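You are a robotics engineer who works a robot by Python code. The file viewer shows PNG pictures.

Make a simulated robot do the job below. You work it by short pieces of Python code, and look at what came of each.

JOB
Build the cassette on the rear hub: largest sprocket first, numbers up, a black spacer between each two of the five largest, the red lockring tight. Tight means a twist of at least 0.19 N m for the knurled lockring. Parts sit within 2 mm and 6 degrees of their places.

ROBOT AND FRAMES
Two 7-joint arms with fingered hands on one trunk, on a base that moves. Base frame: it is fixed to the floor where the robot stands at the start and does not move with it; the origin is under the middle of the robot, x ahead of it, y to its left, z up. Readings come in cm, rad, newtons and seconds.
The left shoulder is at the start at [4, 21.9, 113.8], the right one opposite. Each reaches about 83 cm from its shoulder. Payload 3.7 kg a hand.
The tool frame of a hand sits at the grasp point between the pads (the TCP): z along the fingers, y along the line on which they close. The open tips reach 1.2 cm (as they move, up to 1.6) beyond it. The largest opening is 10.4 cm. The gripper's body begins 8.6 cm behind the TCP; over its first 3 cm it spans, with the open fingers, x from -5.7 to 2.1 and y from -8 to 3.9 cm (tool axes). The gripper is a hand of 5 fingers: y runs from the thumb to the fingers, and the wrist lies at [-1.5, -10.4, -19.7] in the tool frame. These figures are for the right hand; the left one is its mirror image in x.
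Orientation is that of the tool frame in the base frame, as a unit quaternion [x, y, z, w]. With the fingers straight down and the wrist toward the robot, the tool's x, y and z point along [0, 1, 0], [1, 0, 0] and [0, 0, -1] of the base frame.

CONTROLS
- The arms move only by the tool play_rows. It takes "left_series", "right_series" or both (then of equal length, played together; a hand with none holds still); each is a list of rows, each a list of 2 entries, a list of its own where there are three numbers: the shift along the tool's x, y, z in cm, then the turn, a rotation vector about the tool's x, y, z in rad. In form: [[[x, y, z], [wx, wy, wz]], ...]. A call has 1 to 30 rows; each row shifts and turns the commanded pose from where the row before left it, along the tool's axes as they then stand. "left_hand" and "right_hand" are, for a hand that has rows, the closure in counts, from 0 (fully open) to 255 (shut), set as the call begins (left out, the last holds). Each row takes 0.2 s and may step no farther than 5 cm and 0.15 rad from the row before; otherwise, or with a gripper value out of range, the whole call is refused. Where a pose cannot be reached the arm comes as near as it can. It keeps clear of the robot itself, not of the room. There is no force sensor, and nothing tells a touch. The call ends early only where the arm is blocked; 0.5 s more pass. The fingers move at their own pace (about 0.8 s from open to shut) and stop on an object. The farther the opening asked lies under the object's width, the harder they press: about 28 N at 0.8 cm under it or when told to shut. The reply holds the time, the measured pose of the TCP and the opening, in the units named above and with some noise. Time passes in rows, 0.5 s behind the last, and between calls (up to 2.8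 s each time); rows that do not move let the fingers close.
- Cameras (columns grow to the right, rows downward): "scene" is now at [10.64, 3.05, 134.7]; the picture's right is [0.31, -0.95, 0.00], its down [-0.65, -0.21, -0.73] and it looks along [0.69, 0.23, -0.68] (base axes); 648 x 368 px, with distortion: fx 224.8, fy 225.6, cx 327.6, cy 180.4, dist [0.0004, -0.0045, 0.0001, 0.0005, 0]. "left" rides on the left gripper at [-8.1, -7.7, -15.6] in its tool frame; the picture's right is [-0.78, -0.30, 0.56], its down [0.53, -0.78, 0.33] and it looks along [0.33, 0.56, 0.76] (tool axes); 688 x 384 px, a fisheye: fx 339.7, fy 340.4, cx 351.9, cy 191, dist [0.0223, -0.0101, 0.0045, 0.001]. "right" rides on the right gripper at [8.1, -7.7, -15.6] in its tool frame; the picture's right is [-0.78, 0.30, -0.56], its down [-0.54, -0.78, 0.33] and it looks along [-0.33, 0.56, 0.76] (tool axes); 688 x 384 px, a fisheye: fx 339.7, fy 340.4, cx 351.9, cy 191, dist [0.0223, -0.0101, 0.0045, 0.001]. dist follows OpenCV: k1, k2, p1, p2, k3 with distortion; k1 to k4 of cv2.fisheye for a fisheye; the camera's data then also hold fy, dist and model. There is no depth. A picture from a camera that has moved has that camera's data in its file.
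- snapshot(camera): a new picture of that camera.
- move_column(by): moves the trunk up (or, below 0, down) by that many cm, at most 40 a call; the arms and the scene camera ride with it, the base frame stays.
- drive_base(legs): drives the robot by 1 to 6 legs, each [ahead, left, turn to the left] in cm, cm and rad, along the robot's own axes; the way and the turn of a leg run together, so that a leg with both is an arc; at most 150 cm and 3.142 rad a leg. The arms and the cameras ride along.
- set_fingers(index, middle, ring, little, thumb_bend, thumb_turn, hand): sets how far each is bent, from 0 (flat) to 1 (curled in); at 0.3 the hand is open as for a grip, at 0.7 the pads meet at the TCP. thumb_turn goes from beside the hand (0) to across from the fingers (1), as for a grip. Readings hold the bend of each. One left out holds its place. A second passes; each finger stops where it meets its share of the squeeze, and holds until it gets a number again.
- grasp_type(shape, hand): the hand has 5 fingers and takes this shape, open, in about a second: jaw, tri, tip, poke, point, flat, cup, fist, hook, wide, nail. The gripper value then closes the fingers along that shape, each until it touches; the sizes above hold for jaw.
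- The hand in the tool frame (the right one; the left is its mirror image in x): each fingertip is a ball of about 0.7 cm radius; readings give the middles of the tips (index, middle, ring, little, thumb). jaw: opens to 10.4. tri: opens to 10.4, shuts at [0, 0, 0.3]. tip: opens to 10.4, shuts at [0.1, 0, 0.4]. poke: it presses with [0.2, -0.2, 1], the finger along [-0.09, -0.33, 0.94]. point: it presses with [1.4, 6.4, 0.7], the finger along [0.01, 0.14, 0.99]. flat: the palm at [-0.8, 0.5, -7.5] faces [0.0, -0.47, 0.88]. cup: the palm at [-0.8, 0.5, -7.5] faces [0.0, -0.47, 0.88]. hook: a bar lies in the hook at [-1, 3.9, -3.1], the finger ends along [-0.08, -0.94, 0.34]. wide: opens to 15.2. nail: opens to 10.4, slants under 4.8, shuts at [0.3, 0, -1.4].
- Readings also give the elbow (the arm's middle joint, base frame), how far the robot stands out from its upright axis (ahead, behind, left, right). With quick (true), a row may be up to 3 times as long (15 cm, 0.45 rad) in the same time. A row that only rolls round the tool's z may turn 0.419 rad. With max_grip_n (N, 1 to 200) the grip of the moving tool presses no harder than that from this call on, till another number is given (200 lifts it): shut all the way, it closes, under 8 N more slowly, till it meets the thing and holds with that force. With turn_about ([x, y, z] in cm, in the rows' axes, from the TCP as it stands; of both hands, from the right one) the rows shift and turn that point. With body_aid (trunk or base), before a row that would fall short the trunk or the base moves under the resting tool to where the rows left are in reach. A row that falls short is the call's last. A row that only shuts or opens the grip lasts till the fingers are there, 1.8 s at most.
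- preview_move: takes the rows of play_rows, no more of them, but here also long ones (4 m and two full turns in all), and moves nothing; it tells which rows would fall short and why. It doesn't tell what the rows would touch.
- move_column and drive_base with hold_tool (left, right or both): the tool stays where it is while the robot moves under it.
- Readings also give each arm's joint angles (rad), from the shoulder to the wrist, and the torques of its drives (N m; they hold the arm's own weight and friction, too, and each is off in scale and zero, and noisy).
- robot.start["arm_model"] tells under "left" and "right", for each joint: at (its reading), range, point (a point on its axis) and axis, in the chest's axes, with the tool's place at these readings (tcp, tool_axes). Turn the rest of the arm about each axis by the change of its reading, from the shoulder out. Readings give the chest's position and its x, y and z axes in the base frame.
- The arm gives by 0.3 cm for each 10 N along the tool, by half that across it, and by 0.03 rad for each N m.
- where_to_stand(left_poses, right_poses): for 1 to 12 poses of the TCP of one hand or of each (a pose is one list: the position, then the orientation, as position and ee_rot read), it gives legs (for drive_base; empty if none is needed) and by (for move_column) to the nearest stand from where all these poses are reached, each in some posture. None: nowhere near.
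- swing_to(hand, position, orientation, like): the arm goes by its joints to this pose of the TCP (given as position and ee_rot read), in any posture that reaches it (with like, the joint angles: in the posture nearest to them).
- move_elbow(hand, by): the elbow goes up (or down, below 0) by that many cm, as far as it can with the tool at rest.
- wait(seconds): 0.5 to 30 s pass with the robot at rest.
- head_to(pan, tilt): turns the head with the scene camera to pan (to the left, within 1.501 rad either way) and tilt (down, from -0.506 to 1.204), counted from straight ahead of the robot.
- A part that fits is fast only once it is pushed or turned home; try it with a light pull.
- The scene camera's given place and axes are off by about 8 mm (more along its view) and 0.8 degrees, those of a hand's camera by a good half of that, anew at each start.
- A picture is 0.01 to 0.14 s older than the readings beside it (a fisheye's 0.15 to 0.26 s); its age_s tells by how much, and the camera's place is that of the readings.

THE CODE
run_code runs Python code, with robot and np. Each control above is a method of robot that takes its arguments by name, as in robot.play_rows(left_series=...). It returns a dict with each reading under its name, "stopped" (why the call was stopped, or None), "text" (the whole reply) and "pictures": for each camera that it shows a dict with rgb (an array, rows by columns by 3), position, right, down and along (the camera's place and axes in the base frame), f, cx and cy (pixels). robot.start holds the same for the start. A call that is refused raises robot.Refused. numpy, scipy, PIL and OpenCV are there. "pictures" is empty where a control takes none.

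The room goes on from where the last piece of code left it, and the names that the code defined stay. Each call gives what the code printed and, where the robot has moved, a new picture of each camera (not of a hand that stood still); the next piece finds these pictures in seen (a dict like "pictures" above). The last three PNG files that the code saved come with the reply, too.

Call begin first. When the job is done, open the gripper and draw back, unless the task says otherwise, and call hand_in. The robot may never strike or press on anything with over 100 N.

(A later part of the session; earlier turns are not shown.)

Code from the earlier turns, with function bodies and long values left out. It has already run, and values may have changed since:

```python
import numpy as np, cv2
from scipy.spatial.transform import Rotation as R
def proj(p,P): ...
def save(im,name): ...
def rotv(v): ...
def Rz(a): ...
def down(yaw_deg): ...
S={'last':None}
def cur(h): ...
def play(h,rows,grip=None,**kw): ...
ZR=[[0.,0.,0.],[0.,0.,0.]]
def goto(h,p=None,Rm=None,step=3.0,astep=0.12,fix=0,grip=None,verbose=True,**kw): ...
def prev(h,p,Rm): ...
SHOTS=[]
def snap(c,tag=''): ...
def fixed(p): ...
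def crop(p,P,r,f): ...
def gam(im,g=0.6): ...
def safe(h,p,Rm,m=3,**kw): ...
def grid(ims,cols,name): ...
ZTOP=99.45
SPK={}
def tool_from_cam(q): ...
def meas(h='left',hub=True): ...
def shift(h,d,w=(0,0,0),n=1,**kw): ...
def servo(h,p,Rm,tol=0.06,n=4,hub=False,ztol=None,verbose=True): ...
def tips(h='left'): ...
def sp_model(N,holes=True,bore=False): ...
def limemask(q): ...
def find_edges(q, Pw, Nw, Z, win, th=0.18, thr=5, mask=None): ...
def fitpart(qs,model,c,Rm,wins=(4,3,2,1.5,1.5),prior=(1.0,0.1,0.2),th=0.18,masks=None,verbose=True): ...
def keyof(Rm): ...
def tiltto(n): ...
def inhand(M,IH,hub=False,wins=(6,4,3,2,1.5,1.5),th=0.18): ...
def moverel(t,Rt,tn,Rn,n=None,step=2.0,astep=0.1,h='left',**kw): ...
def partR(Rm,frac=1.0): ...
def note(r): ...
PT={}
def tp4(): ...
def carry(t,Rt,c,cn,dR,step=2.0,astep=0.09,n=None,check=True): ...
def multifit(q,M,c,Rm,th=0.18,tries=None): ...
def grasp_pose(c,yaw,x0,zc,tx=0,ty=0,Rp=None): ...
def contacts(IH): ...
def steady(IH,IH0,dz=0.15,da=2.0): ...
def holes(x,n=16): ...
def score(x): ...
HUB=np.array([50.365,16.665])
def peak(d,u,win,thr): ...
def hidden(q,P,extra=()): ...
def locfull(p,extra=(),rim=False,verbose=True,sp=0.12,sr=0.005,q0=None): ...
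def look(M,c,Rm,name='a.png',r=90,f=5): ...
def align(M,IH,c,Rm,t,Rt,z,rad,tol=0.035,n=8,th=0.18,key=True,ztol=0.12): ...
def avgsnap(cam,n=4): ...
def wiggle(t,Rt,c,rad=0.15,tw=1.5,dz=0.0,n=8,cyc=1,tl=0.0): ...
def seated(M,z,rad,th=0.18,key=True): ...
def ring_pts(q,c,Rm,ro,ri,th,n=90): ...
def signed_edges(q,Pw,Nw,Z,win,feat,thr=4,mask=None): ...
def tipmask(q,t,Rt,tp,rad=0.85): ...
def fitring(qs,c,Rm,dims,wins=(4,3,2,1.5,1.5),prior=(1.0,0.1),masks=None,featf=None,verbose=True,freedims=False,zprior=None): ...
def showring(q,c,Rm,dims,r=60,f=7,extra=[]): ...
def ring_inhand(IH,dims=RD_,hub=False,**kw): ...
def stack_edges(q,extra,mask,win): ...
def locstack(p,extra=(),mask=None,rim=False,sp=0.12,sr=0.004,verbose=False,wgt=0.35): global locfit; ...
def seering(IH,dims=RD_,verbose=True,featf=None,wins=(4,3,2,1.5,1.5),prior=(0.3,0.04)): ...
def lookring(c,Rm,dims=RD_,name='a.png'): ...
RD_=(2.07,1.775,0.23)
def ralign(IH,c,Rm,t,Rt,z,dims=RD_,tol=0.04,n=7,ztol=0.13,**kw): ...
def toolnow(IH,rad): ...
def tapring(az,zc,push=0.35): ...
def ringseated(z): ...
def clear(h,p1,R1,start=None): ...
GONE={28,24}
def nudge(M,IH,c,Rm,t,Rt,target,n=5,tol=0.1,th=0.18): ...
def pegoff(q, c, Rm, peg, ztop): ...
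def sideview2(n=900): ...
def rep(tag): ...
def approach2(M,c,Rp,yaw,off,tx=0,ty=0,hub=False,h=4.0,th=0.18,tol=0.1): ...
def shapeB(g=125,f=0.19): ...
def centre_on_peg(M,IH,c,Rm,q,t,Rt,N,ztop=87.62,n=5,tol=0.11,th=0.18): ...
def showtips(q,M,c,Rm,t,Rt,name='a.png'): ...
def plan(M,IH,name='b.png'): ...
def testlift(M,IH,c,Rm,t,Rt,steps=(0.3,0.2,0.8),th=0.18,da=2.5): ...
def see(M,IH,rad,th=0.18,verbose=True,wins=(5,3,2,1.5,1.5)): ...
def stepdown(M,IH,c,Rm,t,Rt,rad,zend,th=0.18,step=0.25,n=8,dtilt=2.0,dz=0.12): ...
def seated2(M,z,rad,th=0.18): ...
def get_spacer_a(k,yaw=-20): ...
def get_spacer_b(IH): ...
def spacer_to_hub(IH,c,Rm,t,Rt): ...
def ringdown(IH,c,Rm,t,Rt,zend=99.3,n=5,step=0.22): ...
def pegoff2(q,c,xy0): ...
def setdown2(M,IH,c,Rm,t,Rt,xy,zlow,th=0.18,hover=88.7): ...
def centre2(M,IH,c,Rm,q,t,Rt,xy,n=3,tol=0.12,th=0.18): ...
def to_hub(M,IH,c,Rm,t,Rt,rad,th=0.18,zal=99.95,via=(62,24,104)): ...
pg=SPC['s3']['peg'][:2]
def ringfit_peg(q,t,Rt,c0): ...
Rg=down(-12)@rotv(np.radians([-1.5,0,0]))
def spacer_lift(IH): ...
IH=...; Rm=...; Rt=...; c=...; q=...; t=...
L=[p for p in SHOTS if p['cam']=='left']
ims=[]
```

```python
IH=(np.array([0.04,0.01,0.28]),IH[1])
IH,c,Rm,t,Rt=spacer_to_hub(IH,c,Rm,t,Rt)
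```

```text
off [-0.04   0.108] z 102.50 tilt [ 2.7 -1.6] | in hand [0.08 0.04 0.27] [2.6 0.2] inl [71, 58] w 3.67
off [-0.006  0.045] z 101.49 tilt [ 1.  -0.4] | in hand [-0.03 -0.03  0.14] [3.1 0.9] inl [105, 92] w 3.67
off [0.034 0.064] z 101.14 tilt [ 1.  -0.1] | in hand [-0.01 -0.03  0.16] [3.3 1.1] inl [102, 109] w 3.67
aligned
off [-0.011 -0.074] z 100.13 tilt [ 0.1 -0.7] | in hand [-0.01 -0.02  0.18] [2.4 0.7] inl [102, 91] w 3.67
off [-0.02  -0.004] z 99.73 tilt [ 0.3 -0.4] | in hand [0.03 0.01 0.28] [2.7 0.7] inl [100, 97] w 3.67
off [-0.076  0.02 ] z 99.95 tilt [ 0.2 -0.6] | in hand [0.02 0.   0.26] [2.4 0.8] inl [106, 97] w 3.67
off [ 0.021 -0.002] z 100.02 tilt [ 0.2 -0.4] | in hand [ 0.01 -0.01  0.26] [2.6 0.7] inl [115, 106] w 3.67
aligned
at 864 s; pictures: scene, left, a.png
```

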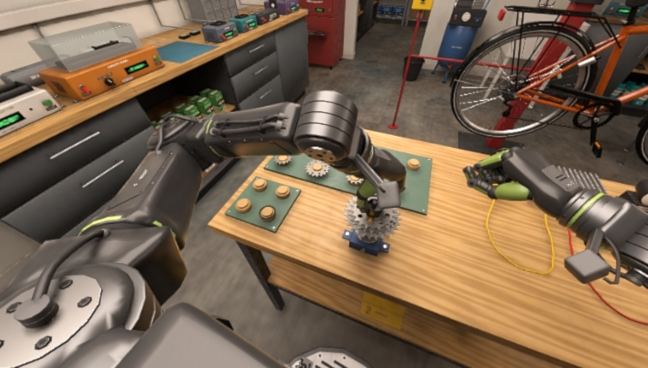

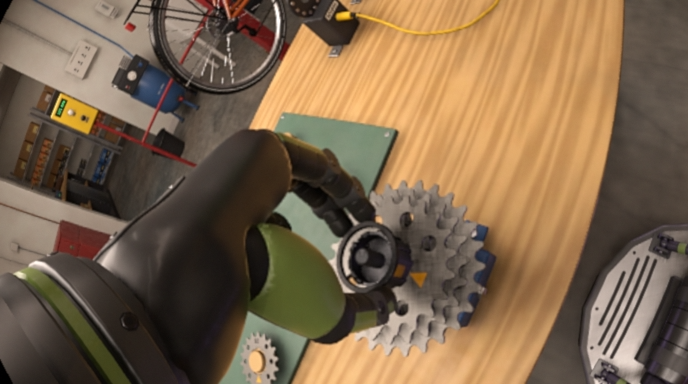

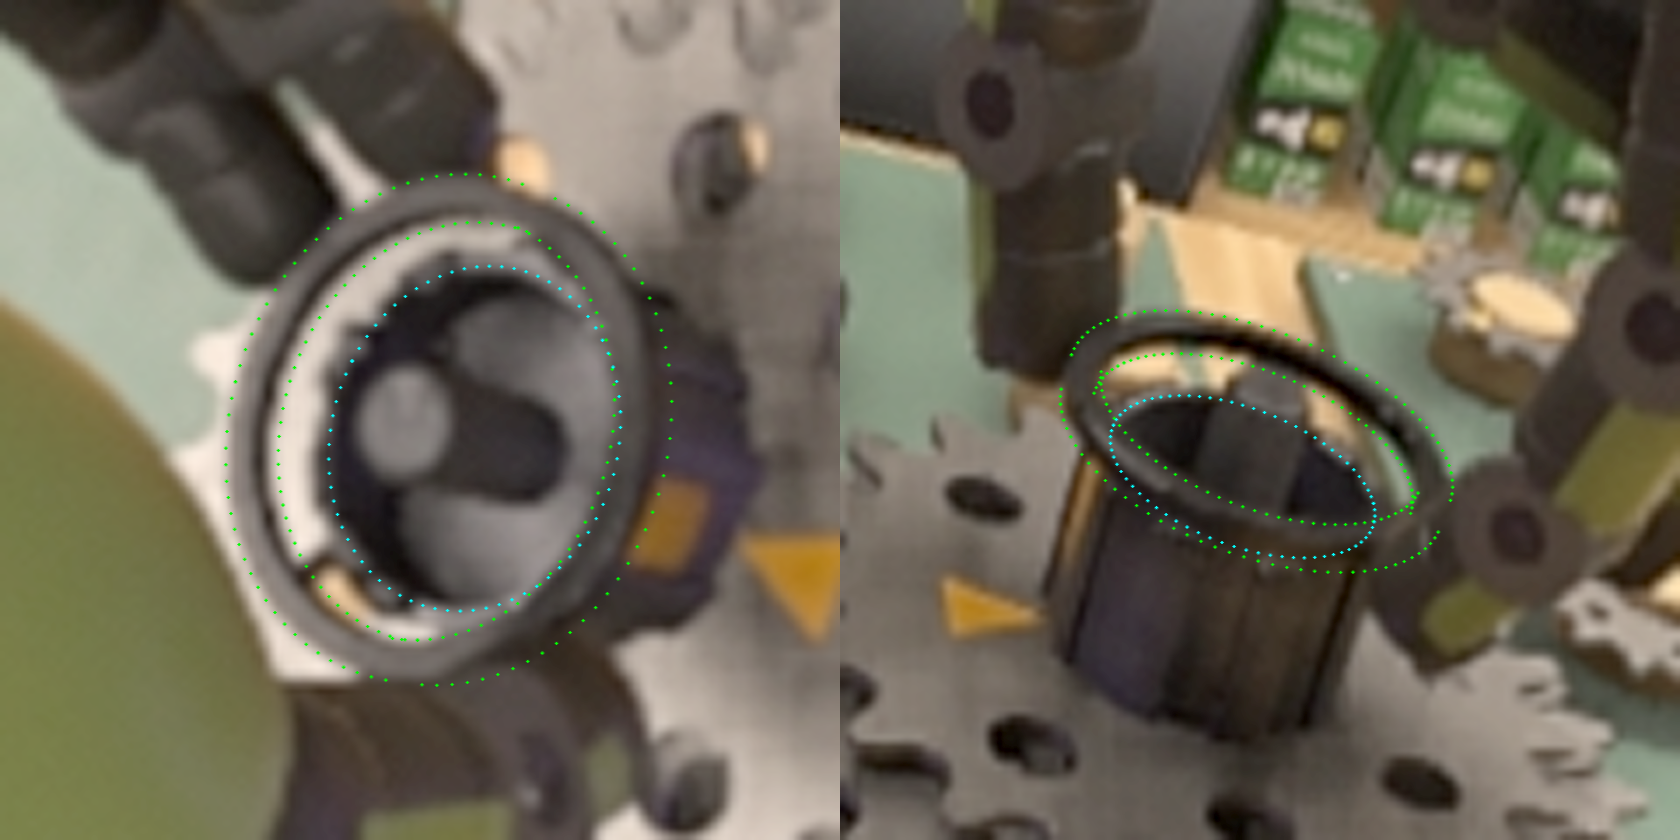

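```python
def ringdown2(IH,zend=99.32,n=6,step=0.2):
    for i in range(n+1):
        t,Rt,c=toolnow(IH,2.1); print('off',(c[:2]-HUB).round(3),'z %.2f'%c[2],'w',S['last']['left_width'])
        if c[2]<zend or i==n or S['last']['left_width']<3.35: break
        e=HUB-c[:2]; d=np.linalg.norm(e); dz=step if (d<0.09 or c[2]>99.95) else 0.0
        carry(t,Rt,c,np.r_[c[:2]+e*0.8*(d>0.03),c[2]-dz],np.eye(3),n=1)
    S['qo']=locstack(snap('right'),[(c,2.1)]); lookring(c,Rt@IH[1]); return c,t,Rt
c,t,Rt=ringdown2(IH)
```

```text
off [ 0.018 -0.001] z 100.02 w 3.67
off [0.02  0.012] z 99.82 w 3.67
off [0.03  0.045] z 99.69 w 3.67
off [ 0.047 -0.016] z 99.43 w 3.66
off [ 0.019 -0.021] z 99.21 w 3.66
at 866 s; pictures: scene, left, a.png
```

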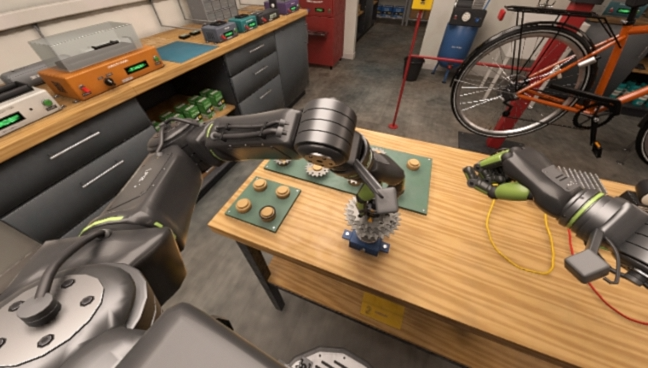

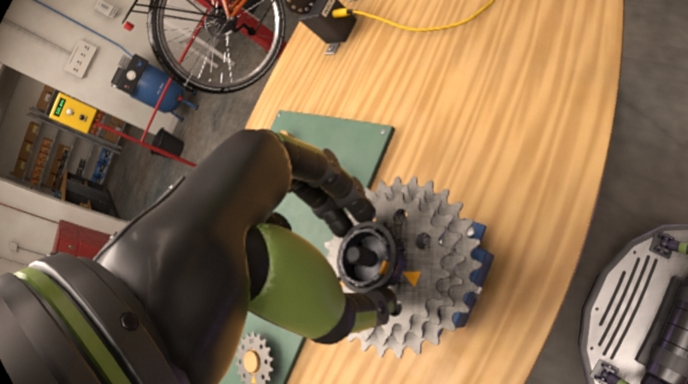

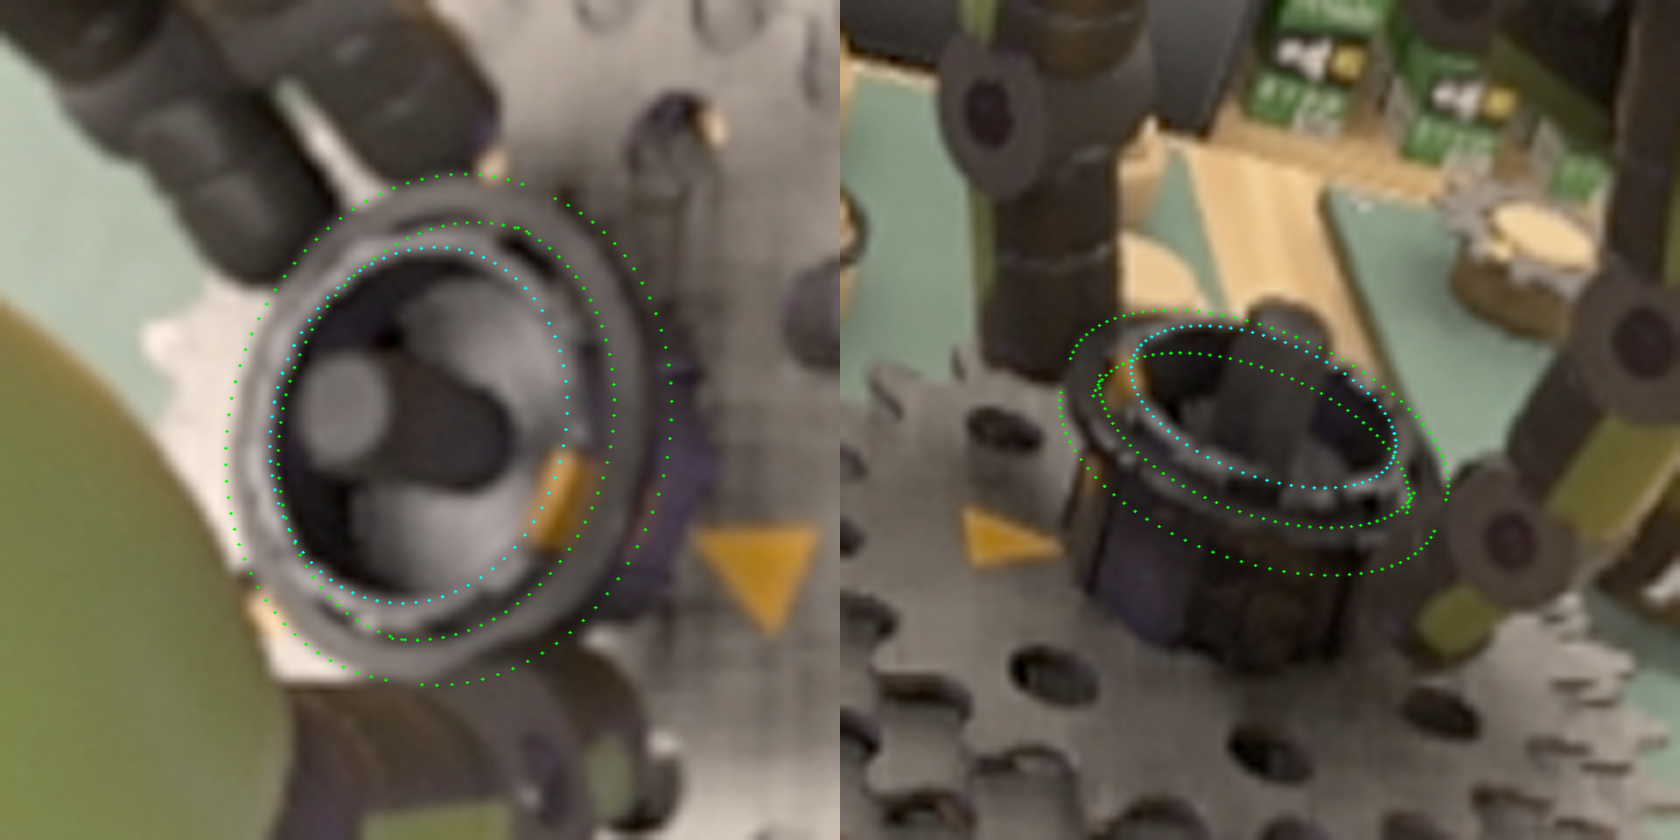

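```python
play('left',[ZR]*6,125)
shift('left',[0,0,2.5],n=3)
c,Rm=ringseated(97.72)
```

```text
ring c [50.375 16.675 97.731] tilt [-0.2 -0.1] inl [(59, 70), (63, 73)] sd [0.004 0.004 0.007] [0.22 0.22]
at 869 s; pictures: scene, left, a.png
```

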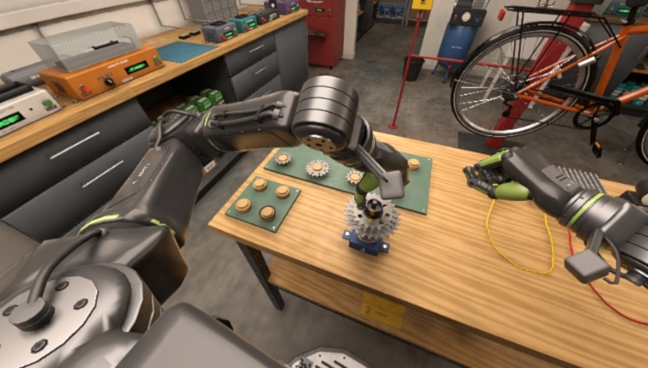

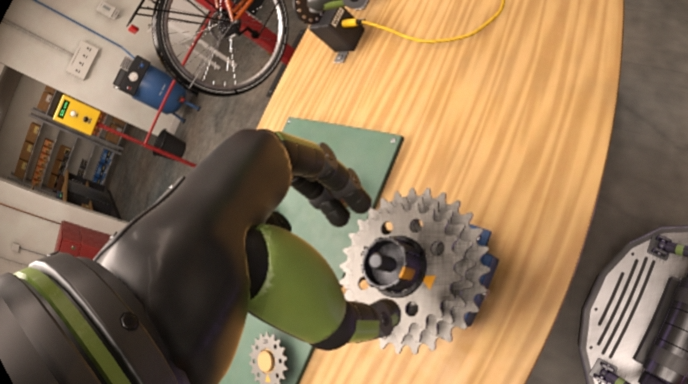

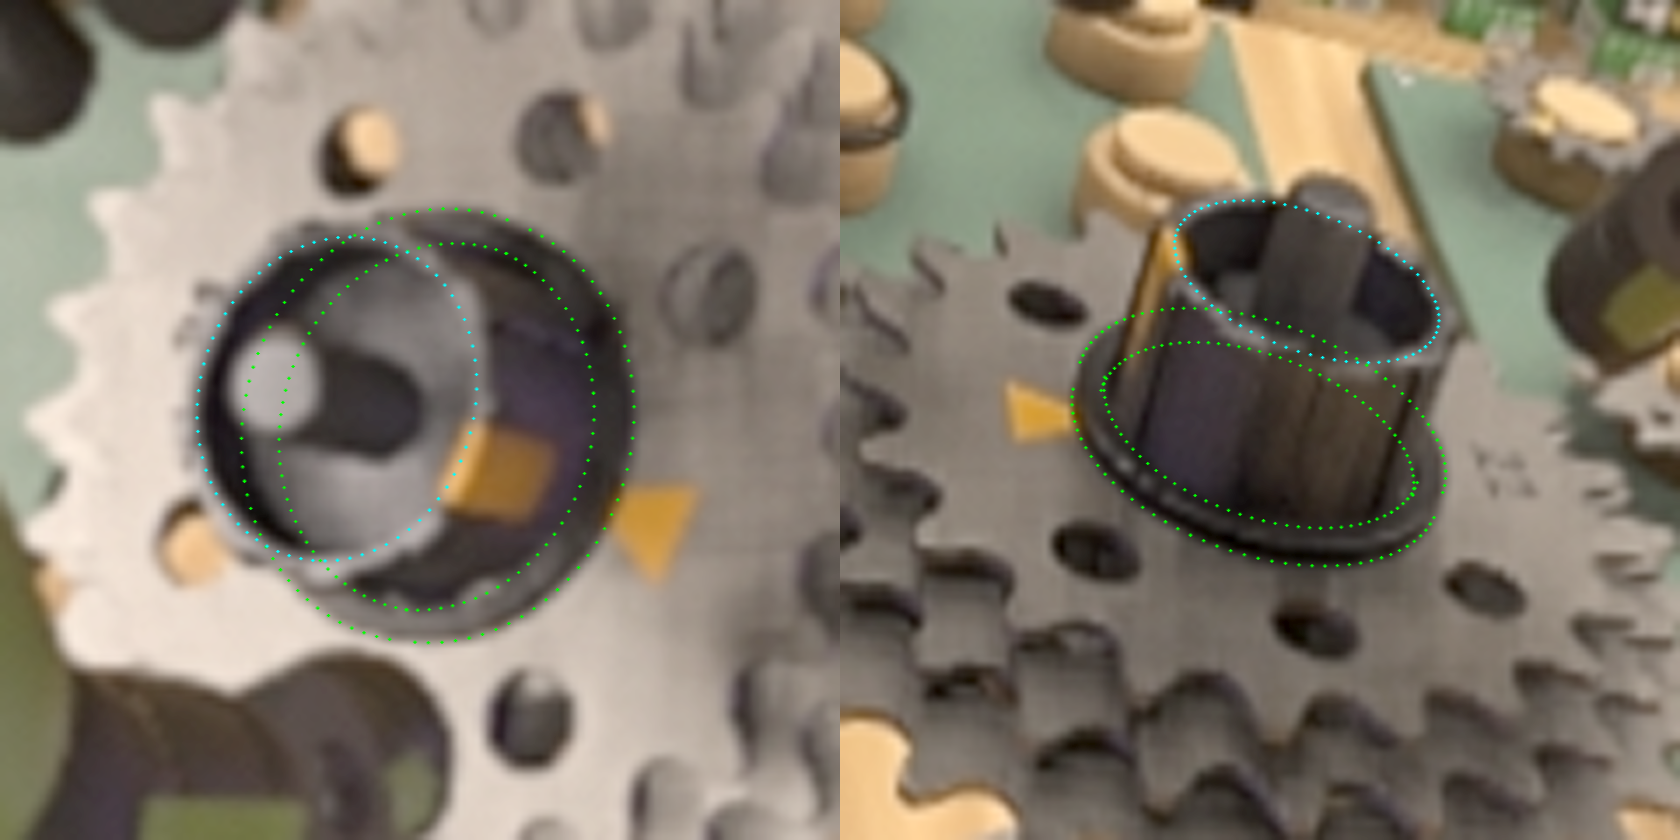

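```python
M=sp_model(18); GONE.add(18)
p,Rc=cur('left'); goto('left',np.r_[p[:2],105.5],Rc,step=1.5,verbose=False)
play('left',[ZR]*4,35,max_grip_n=30); print(tips()[[0,1,4]].round(2).tolist())
c=SPK[18]['c'].copy(); Rm=Rz(np.radians(131.2)); yaw=-74
assert safe('left',[60,30,103],down(-45),m=1.0) is not None
for y_ in (-74,-64,-54): print(y_,prev('left',c+[0,0,0.1],down(y_)).split('\n')[0])
assert safe('left',[66,38,94],down(yaw),m=1.0) is not None
IH,c,Rm,q,t,Rt=approach2(M,c,Rm,yaw,[0.03,0.1,0.12],1.5,0); contacts(IH); print(tips().round(2).tolist(), S['last']['left_joint angles'])
print(pegoff2(q,c,PT[18][:2]))
showtips(q,M,c,Rm,t,Rt); plan(M,IH)
```

```text
[[-0.92, 5.18, 0.42], [1.01, 5.15, 0.44], [-0.06, -5.28, 0.31]]
left at [ 60.12  29.98 102.79] err [ 0.12 -0.02 -0.21] [-0.006 -0.002 -0.001] q [ 1.25   0.993 -0.859  1.866  1.518 -1.388  0.009] w 9.1
-74 every row is in reach
-64 every row is in reach
-54 every row is in reach
left at [65.95 38.02 93.89] err [-0.05  0.02 -0.11] [-0.004 -0.003 -0.005] q [ 1.161  0.859 -0.855  1.241  1.738 -1.503 -1.009] w 9.1
approach 2 part [66.024 38.139 87.618] 131.4 in hand [0.098 0.086 0.121] [0.3 1.7]
  r [5.2  5.15 2.5  5.36] depth [ 0.06  0.07 -5.63  0.26] bend [0.36, 0.35, 0.95, 0.96, 0.34, 0.98]
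[[-0.92, 5.18, 0.42], [1.01, 5.15, 0.44], [2.46, -0.65, -5.43], [3.7, -0.82, -6.16], [-0.06, -5.28, 0.31]] [1.059, 0.864, -0.89, 1.215, 1.759, -1.386, -1.105]
(array([ 0.039, -0.005]), array([65.985, 38.144, 88.   ]), 71)
at 881 s; pictures: scene, left, a.png, b.png
```

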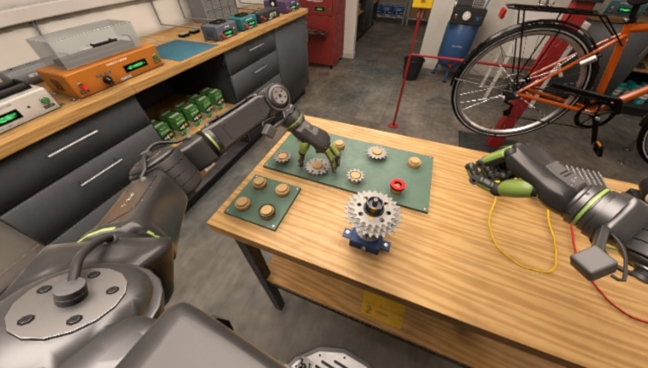

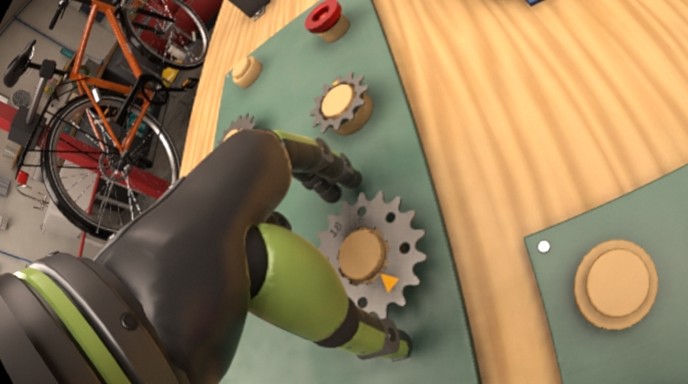

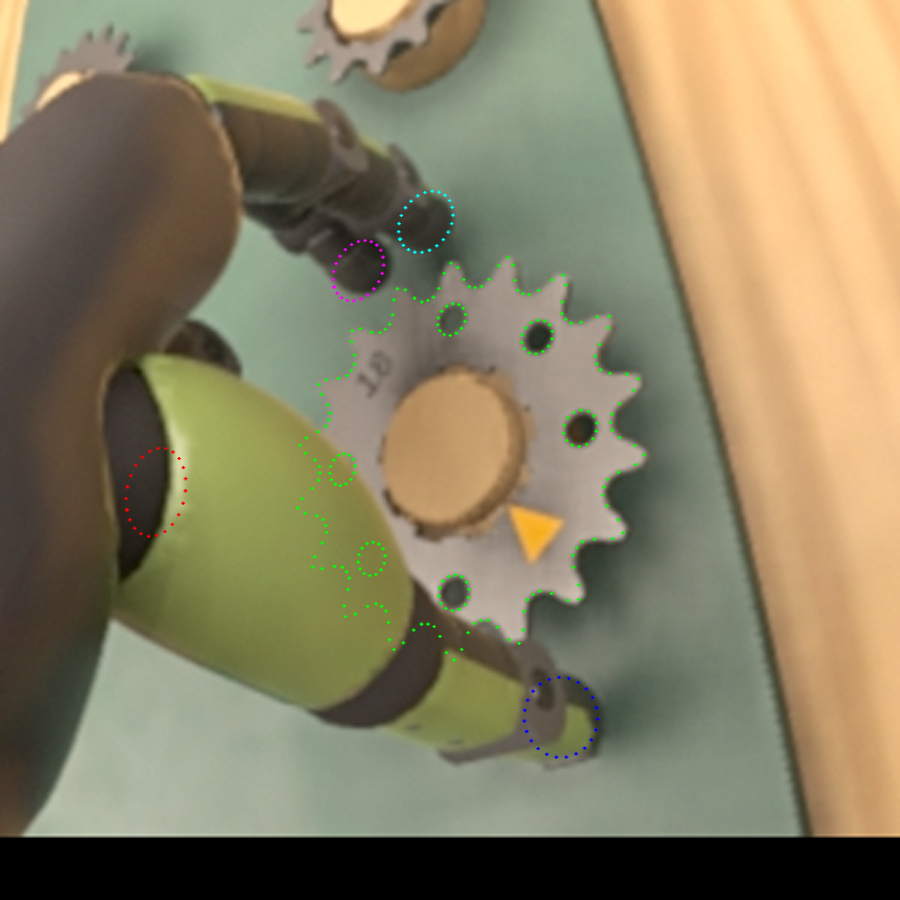

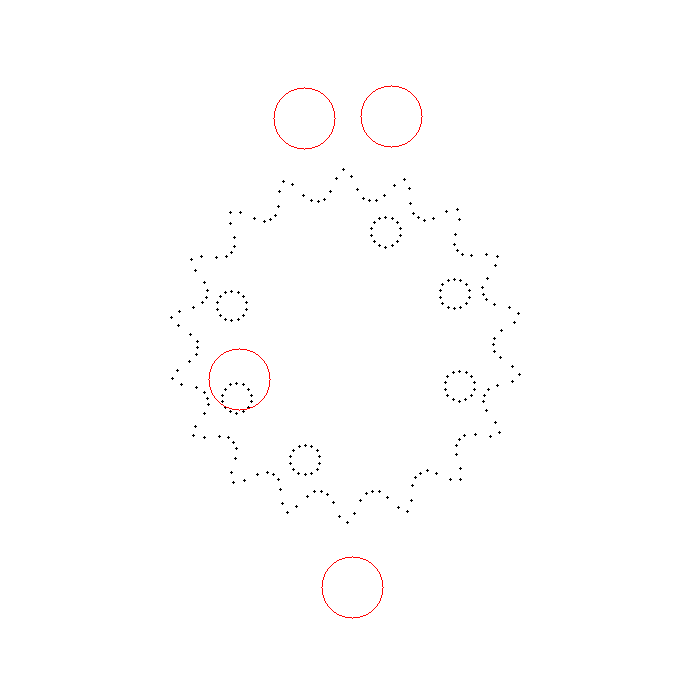

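```python
def close_and_test(M,IH,N,g,F=6,th=0.18):
    play('left',[ZR]*8,g,max_grip_n=F)
    IH,c,Rm,q,t,Rt=inhand(M,IH,th=th); contacts(IH); IH0=IH
    note(robot.wait(seconds=1.0)); IH,c,Rm,q,t,Rt=inhand(M,IH,th=th); contacts(IH); print(tips()[[0,1,4]].round(2).tolist())
    ok=steady(IH,IH0) and np.linalg.norm(Rm[:2,2])<0.09
    if ok:
        ok,IH,c,Rm,q,t,Rt=testlift(M,IH,c,Rm,t,Rt,steps=(0.3,0.22,0.3),da=4,th=th)
    if ok:
        IH0=IH
        for i in range(2):
            note(robot.wait(seconds=1.5)); IH,c,Rm,q,t,Rt=inhand(M,IH,th=th); contacts(IH); ok=steady(IH,IH0)
            if not ok: break
    showtips(q,M,c,Rm,t,Rt); plan(M,IH); print('ok',ok)
    return ok,IH,c,Rm,q,t,Rt
ok,IH,c,Rm,q,t,Rt=close_and_test(M,IH,18,108)
```

```text
fit c [66.169 37.917 87.442] tilt [11.12 -0.52] key 128.98 inl [(42, 88)] sd [0.03  0.016 0.045] [0.22 0.24 0.11]
  in hand [0.154 0.275 0.154] tilt [10.65  4.78] w 6.55
  r [3.58 3.31 1.62 4.48] depth [ 0.06 -0.24 -7.08  0.57] bend [0.47, 0.49, 1.0, 1.0, 0.42, 0.99]
fit c [66.057 37.986 87.719] tilt [12.19 -0.66] key 128.38 inl [(39, 97)] sd [0.024 0.014 0.038] [0.22 0.23 0.12]
  in hand [ 0.05   0.131 -0.092] tilt [11.65  5.27] w 6.54
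  r [3.7  3.51 1.56 4.31] depth [ 0.25 -0.08 -6.88  0.82] bend [0.47, 0.49, 1.0, 1.0, 0.42, 0.99]
[[-0.89, 3.69, 0.4], [0.88, 3.5, 0.41], [0.03, -4.24, 0.42]]
  drift 0.303 1.24 UNSTEADY
ok False
at 885 s; pictures: scene, left, a.png, b.png
```

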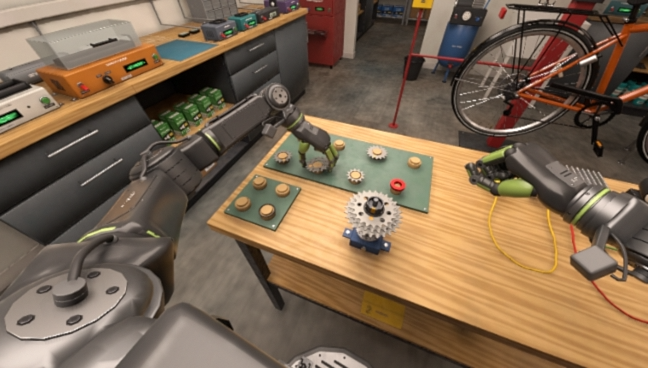

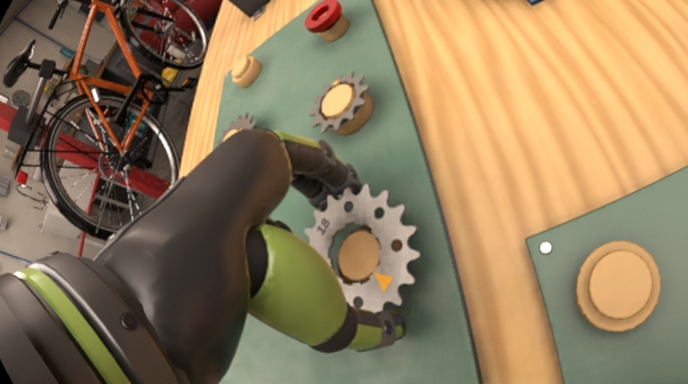

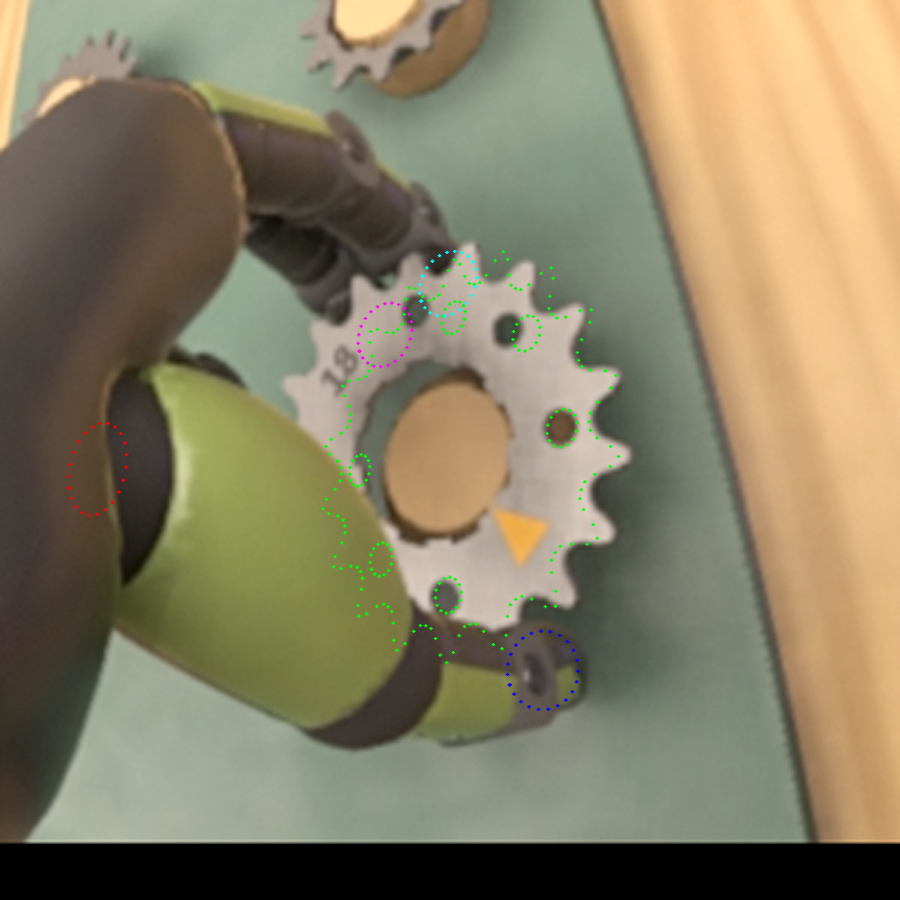

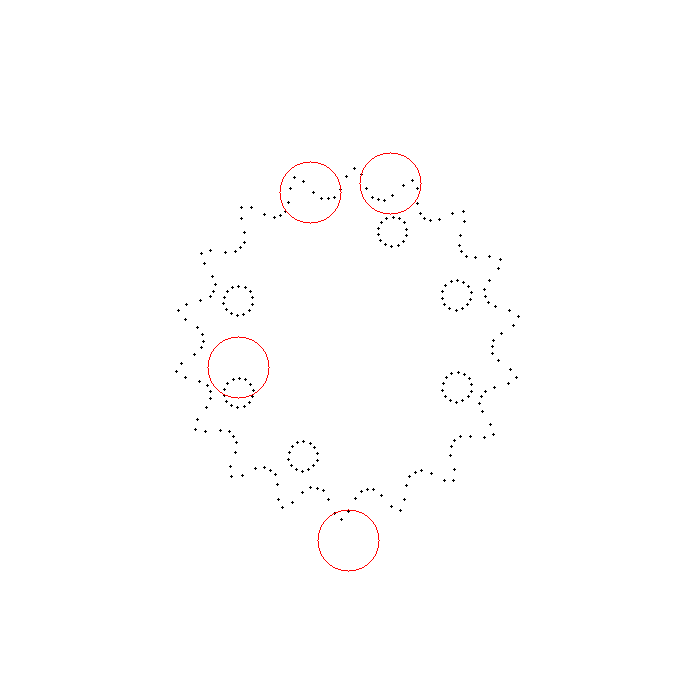

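```python
def multifit_tool(q,M,t,Rt,key,th=0.18,starts=None):
    best=None; m=[limemask(q)]
    starts=starts or [((0.1,y,z),(ax,ay)) for y,z in ((0.1,0.0),(0.1,-0.5),(0.2,-0.9)) for ax in (0,-8,8) for ay in (0,-8,-15)]
    for off,(ax,ay) in starts:
        n=Rt@np.array([np.radians(ax),np.radians(ay),-1]); n/=np.linalg.norm(n)
        c1,R1=fitpart([q],M,t+Rt@np.array(off),tiltto(n)@Rz(np.radians(key)),wins=(6,4,2.5,1.5),th=th,masks=m,verbose=False)
        e,n2,ok,wall,g=find_edges(q,c1+M[0]@R1.T,M[1]@R1.T,R1[:,2],1.5,th,mask=m[0])
        sc_=(ok&(np.abs(((e-proj(q,c1+M[0]@R1.T))*n2).sum(1))<0.5)).sum()
        if best is None or sc_>best[0]: best=(sc_,c1,R1)
        if best[0]>0.45*len(M[0]): break
    c,Rm=fitpart([q],M,best[1],best[2],th=th,wins=(2,1.5)); IH=(Rt.T@(c-t),Rt.T@Rm); print('  in hand',IH[0],np.degrees(IH[1][:2,2]).round(1))
    return IH,c,Rm
(t,Rt),_,q=meas('left',False); IH,c,Rm=multifit_tool(q,M,t,Rt,131); contacts(IH); print(pegoff2(q,c,PT[18][:2]))
showtips(q,M,c,Rm,t,Rt); plan(M,IH)
```

```text
fit c [66.171 38.08  88.285] tilt [0.5 9.4] key 132.18 inl [(138, 152)] sd [0.012 0.009 0.02 ] [0.19 0.18 0.09]
  in hand [ 0.187  0.085 -0.659] [ 3.1 -7.6]
  r [3.57 3.33 1.99 4.43] depth [ 1.49  1.38 -6.16  0.42] bend [0.47, 0.49, 1.0, 1.0, 0.42, 0.99]
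(array([ 0.162, -0.081]), array([66.01 , 38.161, 88.   ]), 70)
at 885 s; pictures: a.png, b.png
```

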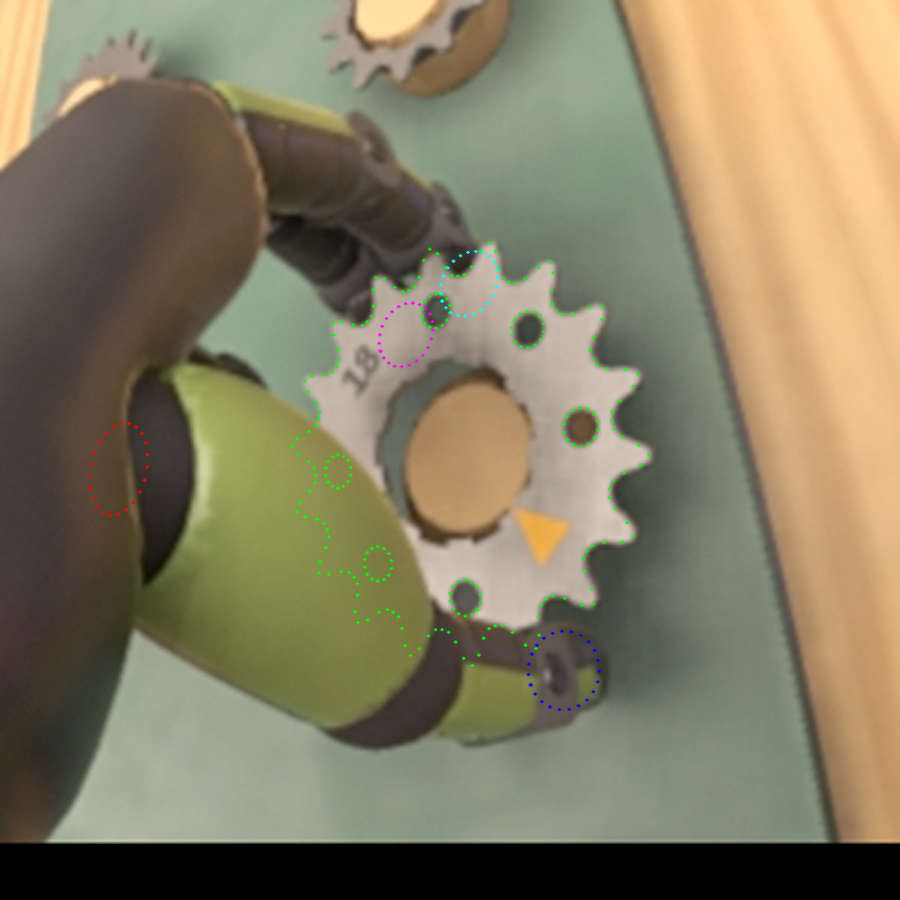

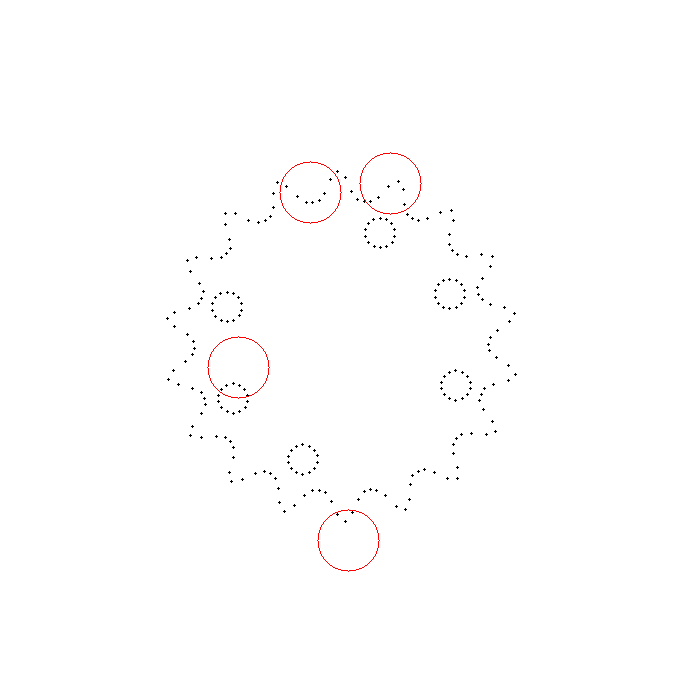

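```python
carry(t,Rt,c,np.r_[PT[18][:2],87.92],np.eye(3),n=2); IH,c,Rm,q,t,Rt=inhand(M,IH); contacts(IH)
po,pg,n=pegoff2(q,c,PT[18][:2]); print(po)
if np.linalg.norm(po)>0.17 or c[2]>88.05:
    carry(t,Rt,c,np.r_[PT[18][:2],87.9],np.eye(3),n=1); IH,c,Rm,q,t,Rt=inhand(M,IH); po,pg,n=pegoff2(q,c,PT[18][:2]); print(po)
if np.linalg.norm(po)<0.25 and c[2]<88.05:
    note(robot.set_fingers(index=0.33,middle=0.33,hand='left')); note(robot.wait(seconds=1.5))
    play('left',[ZR]*4,35,max_grip_n=30)
    (t,Rt),_,q=meas('left',False); c,Rm=multifit(q,M,np.r_[PT[18][:2],87.62],Rz(np.radians(keyof(Rm)))); IH=(Rt.T@(c-t),Rt.T@Rm)
showtips(q,M,c,Rm,t,Rt)
```

```text
fit c [66.136 38.069 88.019] tilt [0.8  9.62] key 131.72 inl [(133, 153)] sd [0.012 0.009 0.019] [0.19 0.16 0.09]
  in hand [ 0.242  0.153 -0.681] tilt [ 3.43 -7.65] w 6.43
  r [3.69 3.25 1.9  4.39] depth [ 1.54  1.4  -6.15  0.42] bend [0.47, 0.49, 1.0, 1.0, 0.43, 1.0]
[ 0.119 -0.1  ]
fit c [66.109 38.284 87.659] tilt [ 0.54 -0.22] key 132.27 inl [(124, 147)] sd [0.015 0.011 0.026] [0.22 0.24 0.11]
at 890 s; pictures: scene, left, a.png
```

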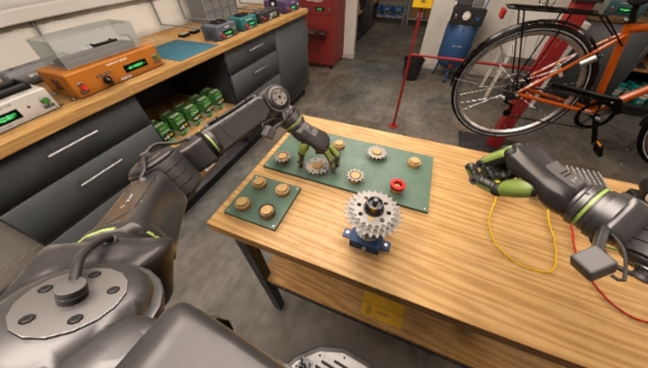

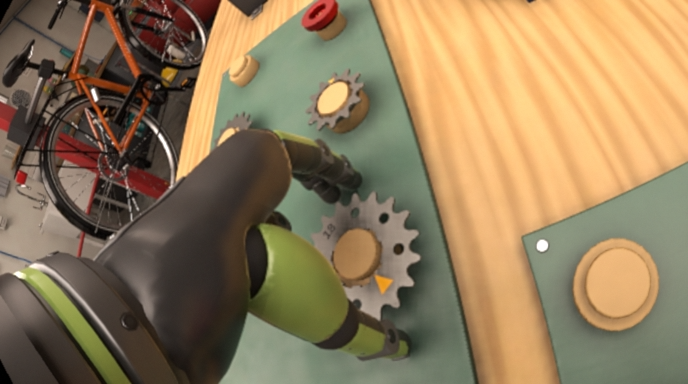

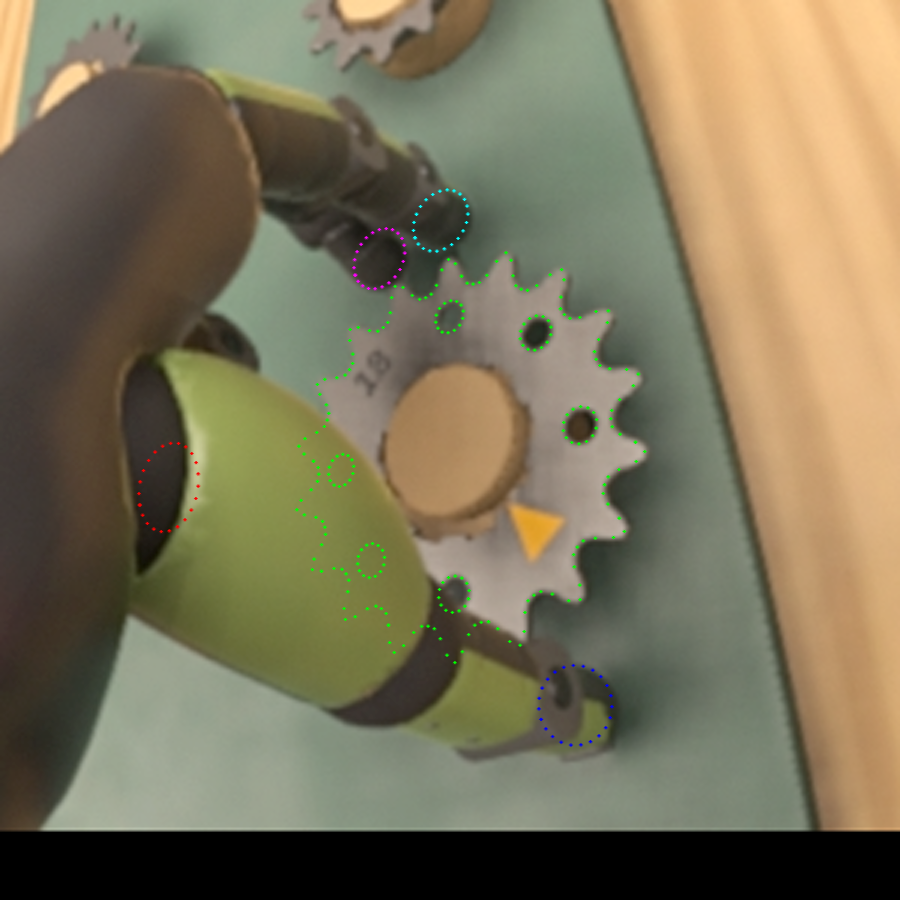

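```python
def settle(M,c,Rm,t,Rt,yaw,off,tx,ty=0,th=0.18,tol=0.1,ztol=0.045,n=8):
    _,Rg=grasp_pose(c,yaw,0,0,tx,ty,None); c0=np.array(c); R0=Rm
    for i in range(n+1):
        tp=c-Rg@np.array(off); e=Rg.T@(tp-t); w=np.linalg.norm(R.from_matrix(Rg@Rt.T).as_rotvec())
        if (np.linalg.norm(e[:2])<tol and abs(e[2])<ztol and w<0.012) or i==n: break
        moverel(t,Rt,tp,Rg,step=0.5); (t,Rt),_,q=meas('left',False)
        cs=[fitpart([q],M,c0,R0,th=th,verbose=False,wins=(6,4,3,2,1.5))]
        c,Rm=cs[0]; c=c.copy()
        v=c-q['position']; zt=0.5*(c[2]+ZTOP); c=q['position']+v*(zt-q['position'][2])/v[2]
    (t,Rt),_,q=meas('left',False); c,Rm=fitpart([q],M,c0,R0,th=th,wins=(6,4,3,2,1.5))
    IH=(Rt.T@(c-t),Rt.T@Rm); print('settle',i,'TCP',t,'in hand',IH[0],np.degrees(IH[1][:2,2]).round(1)); contacts(IH)
    return IH,c,Rm,q,t,Rt
ZTOP=87.62
IH,c,Rm,q,t,Rt=settle(M,c,Rm,t,Rt,-73,[0.03,0.05,0.31],3.0)
play('left',[ZR]*3,55,max_grip_n=30); print(tips()[[0,1,4]].round(2).tolist())
def close_and_test(M,IH,N,g,F=6,th=0.18,test=True):
    play('left',[ZR]*8,g,max_grip_n=F)
    IH,c,Rm,q,t,Rt=inhand(M,IH,th=th); contacts(IH); IH0=IH
    note(robot.wait(seconds=1.0)); IH,c,Rm,q,t,Rt=inhand(M,IH,th=th); contacts(IH); print(tips()[[0,1,4]].round(2).tolist())
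    ok=steady(IH,IH0) and np.linalg.norm(Rm[:2,2])<0.07
    if ok and test:
        ok,IH,c,Rm,q,t,Rt=testlift(M,IH,c,Rm,t,Rt,steps=(0.3,0.22,0.3),da=4,th=th)
        if ok:
            IH0=IH
            for i in range(2):
                note(robot.wait(seconds=1.5)); IH,c,Rm,q,t,Rt=inhand(M,IH,th=th); contacts(IH); ok=steady(IH,IH0)
                if not ok: break
    showtips(q,M,c,Rm,t,Rt); plan(M,IH); print('ok',ok)
    return ok,IH,c,Rm,q,t,Rt
ok,IH,c,Rm,q,t,Rt=close_and_test(M,IH,18,98,F=5)
```

```text
fit c [66.136 38.264 87.617] tilt [ 0.48 -0.16] key 132.3 inl [(143, 170)] sd [0.012 0.009 0.021] [0.18 0.18 0.08]
settle 2 TCP [66.156 38.357 87.905] in hand [-0.046  0.069  0.292] [0.5 3.1]
  r [5.12 5.23 2.74 5.22] depth [-0.22 -0.25 -5.78  0.18] bend [0.36, 0.36, 0.95, 0.96, 0.35, 0.98]
[[-0.87, 4.43, 0.43], [0.86, 4.28, 0.44], [0.01, -4.56, 0.33]]
fit c [65.999 38.293 87.663] tilt [ 0.77 -0.98] key 133.38 inl [(148, 175)] sd [0.012 0.009 0.02 ] [0.17 0.17 0.09]
  in hand [-0.165 -0.001  0.252] tilt [0.55 3.99] w 7.45
  r [4.33 4.35 2.72 4.33] depth [-0.24 -0.23 -6.58  0.25] bend [0.42, 0.43, 1.0, 1.0, 0.41, 0.99]
fit c [66.005 38.29  87.651] tilt [ 0.75 -0.94] key 133.38 inl [(139, 174)] sd [0.012 0.009 0.02 ] [0.18 0.18 0.09]
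  in hand [-0.162  0.005  0.262] tilt [0.54 3.96] w 7.45
  r [4.32 4.34 2.72 4.33] depth [-0.25 -0.23 -6.58  0.24] bend [0.42, 0.43, 1.0, 1.0, 0.41, 0.99]
[[-0.88, 4.27, 0.39], [0.93, 4.21, 0.42], [-0.05, -4.34, 0.29]]
  drift 0.011 0.04 OK
fit c [66.407 38.067 87.211] tilt [ 5.88 -5.45] key 130.92 inl [(28, 72)] sd [0.035 0.025 0.056] [0.35 0.35 0.19]
  in hand [0.157 0.286 0.968] tilt [4.25 9.71] w 5.96
  r [3.49 3.41 2.76 4.1 ] depth [-1.19 -1.28 -7.07 -0.05] bend [0.46, 0.47, 0.99, 1.0, 0.47, 1.0]
  drift 0.824 7.31 UNSTEADY
fit c [66.338 38.363 87.297] tilt [ 2.44 -6.31] key 129.17 inl [(32, 73)] sd [0.031 0.018 0.046] [0.35 0.28 0.16]
  in hand [0.178 0.096 0.756] tilt [0.68 9.61] w 6.34
  r [3.8  3.77 2.93 4.19] depth [-1.12 -1.16 -6.21  0.12] bend [0.45, 0.46, 0.95, 0.97, 0.46, 1.0]
ok False
at 898 s; pictures: scene, left, a.png, b.png
```

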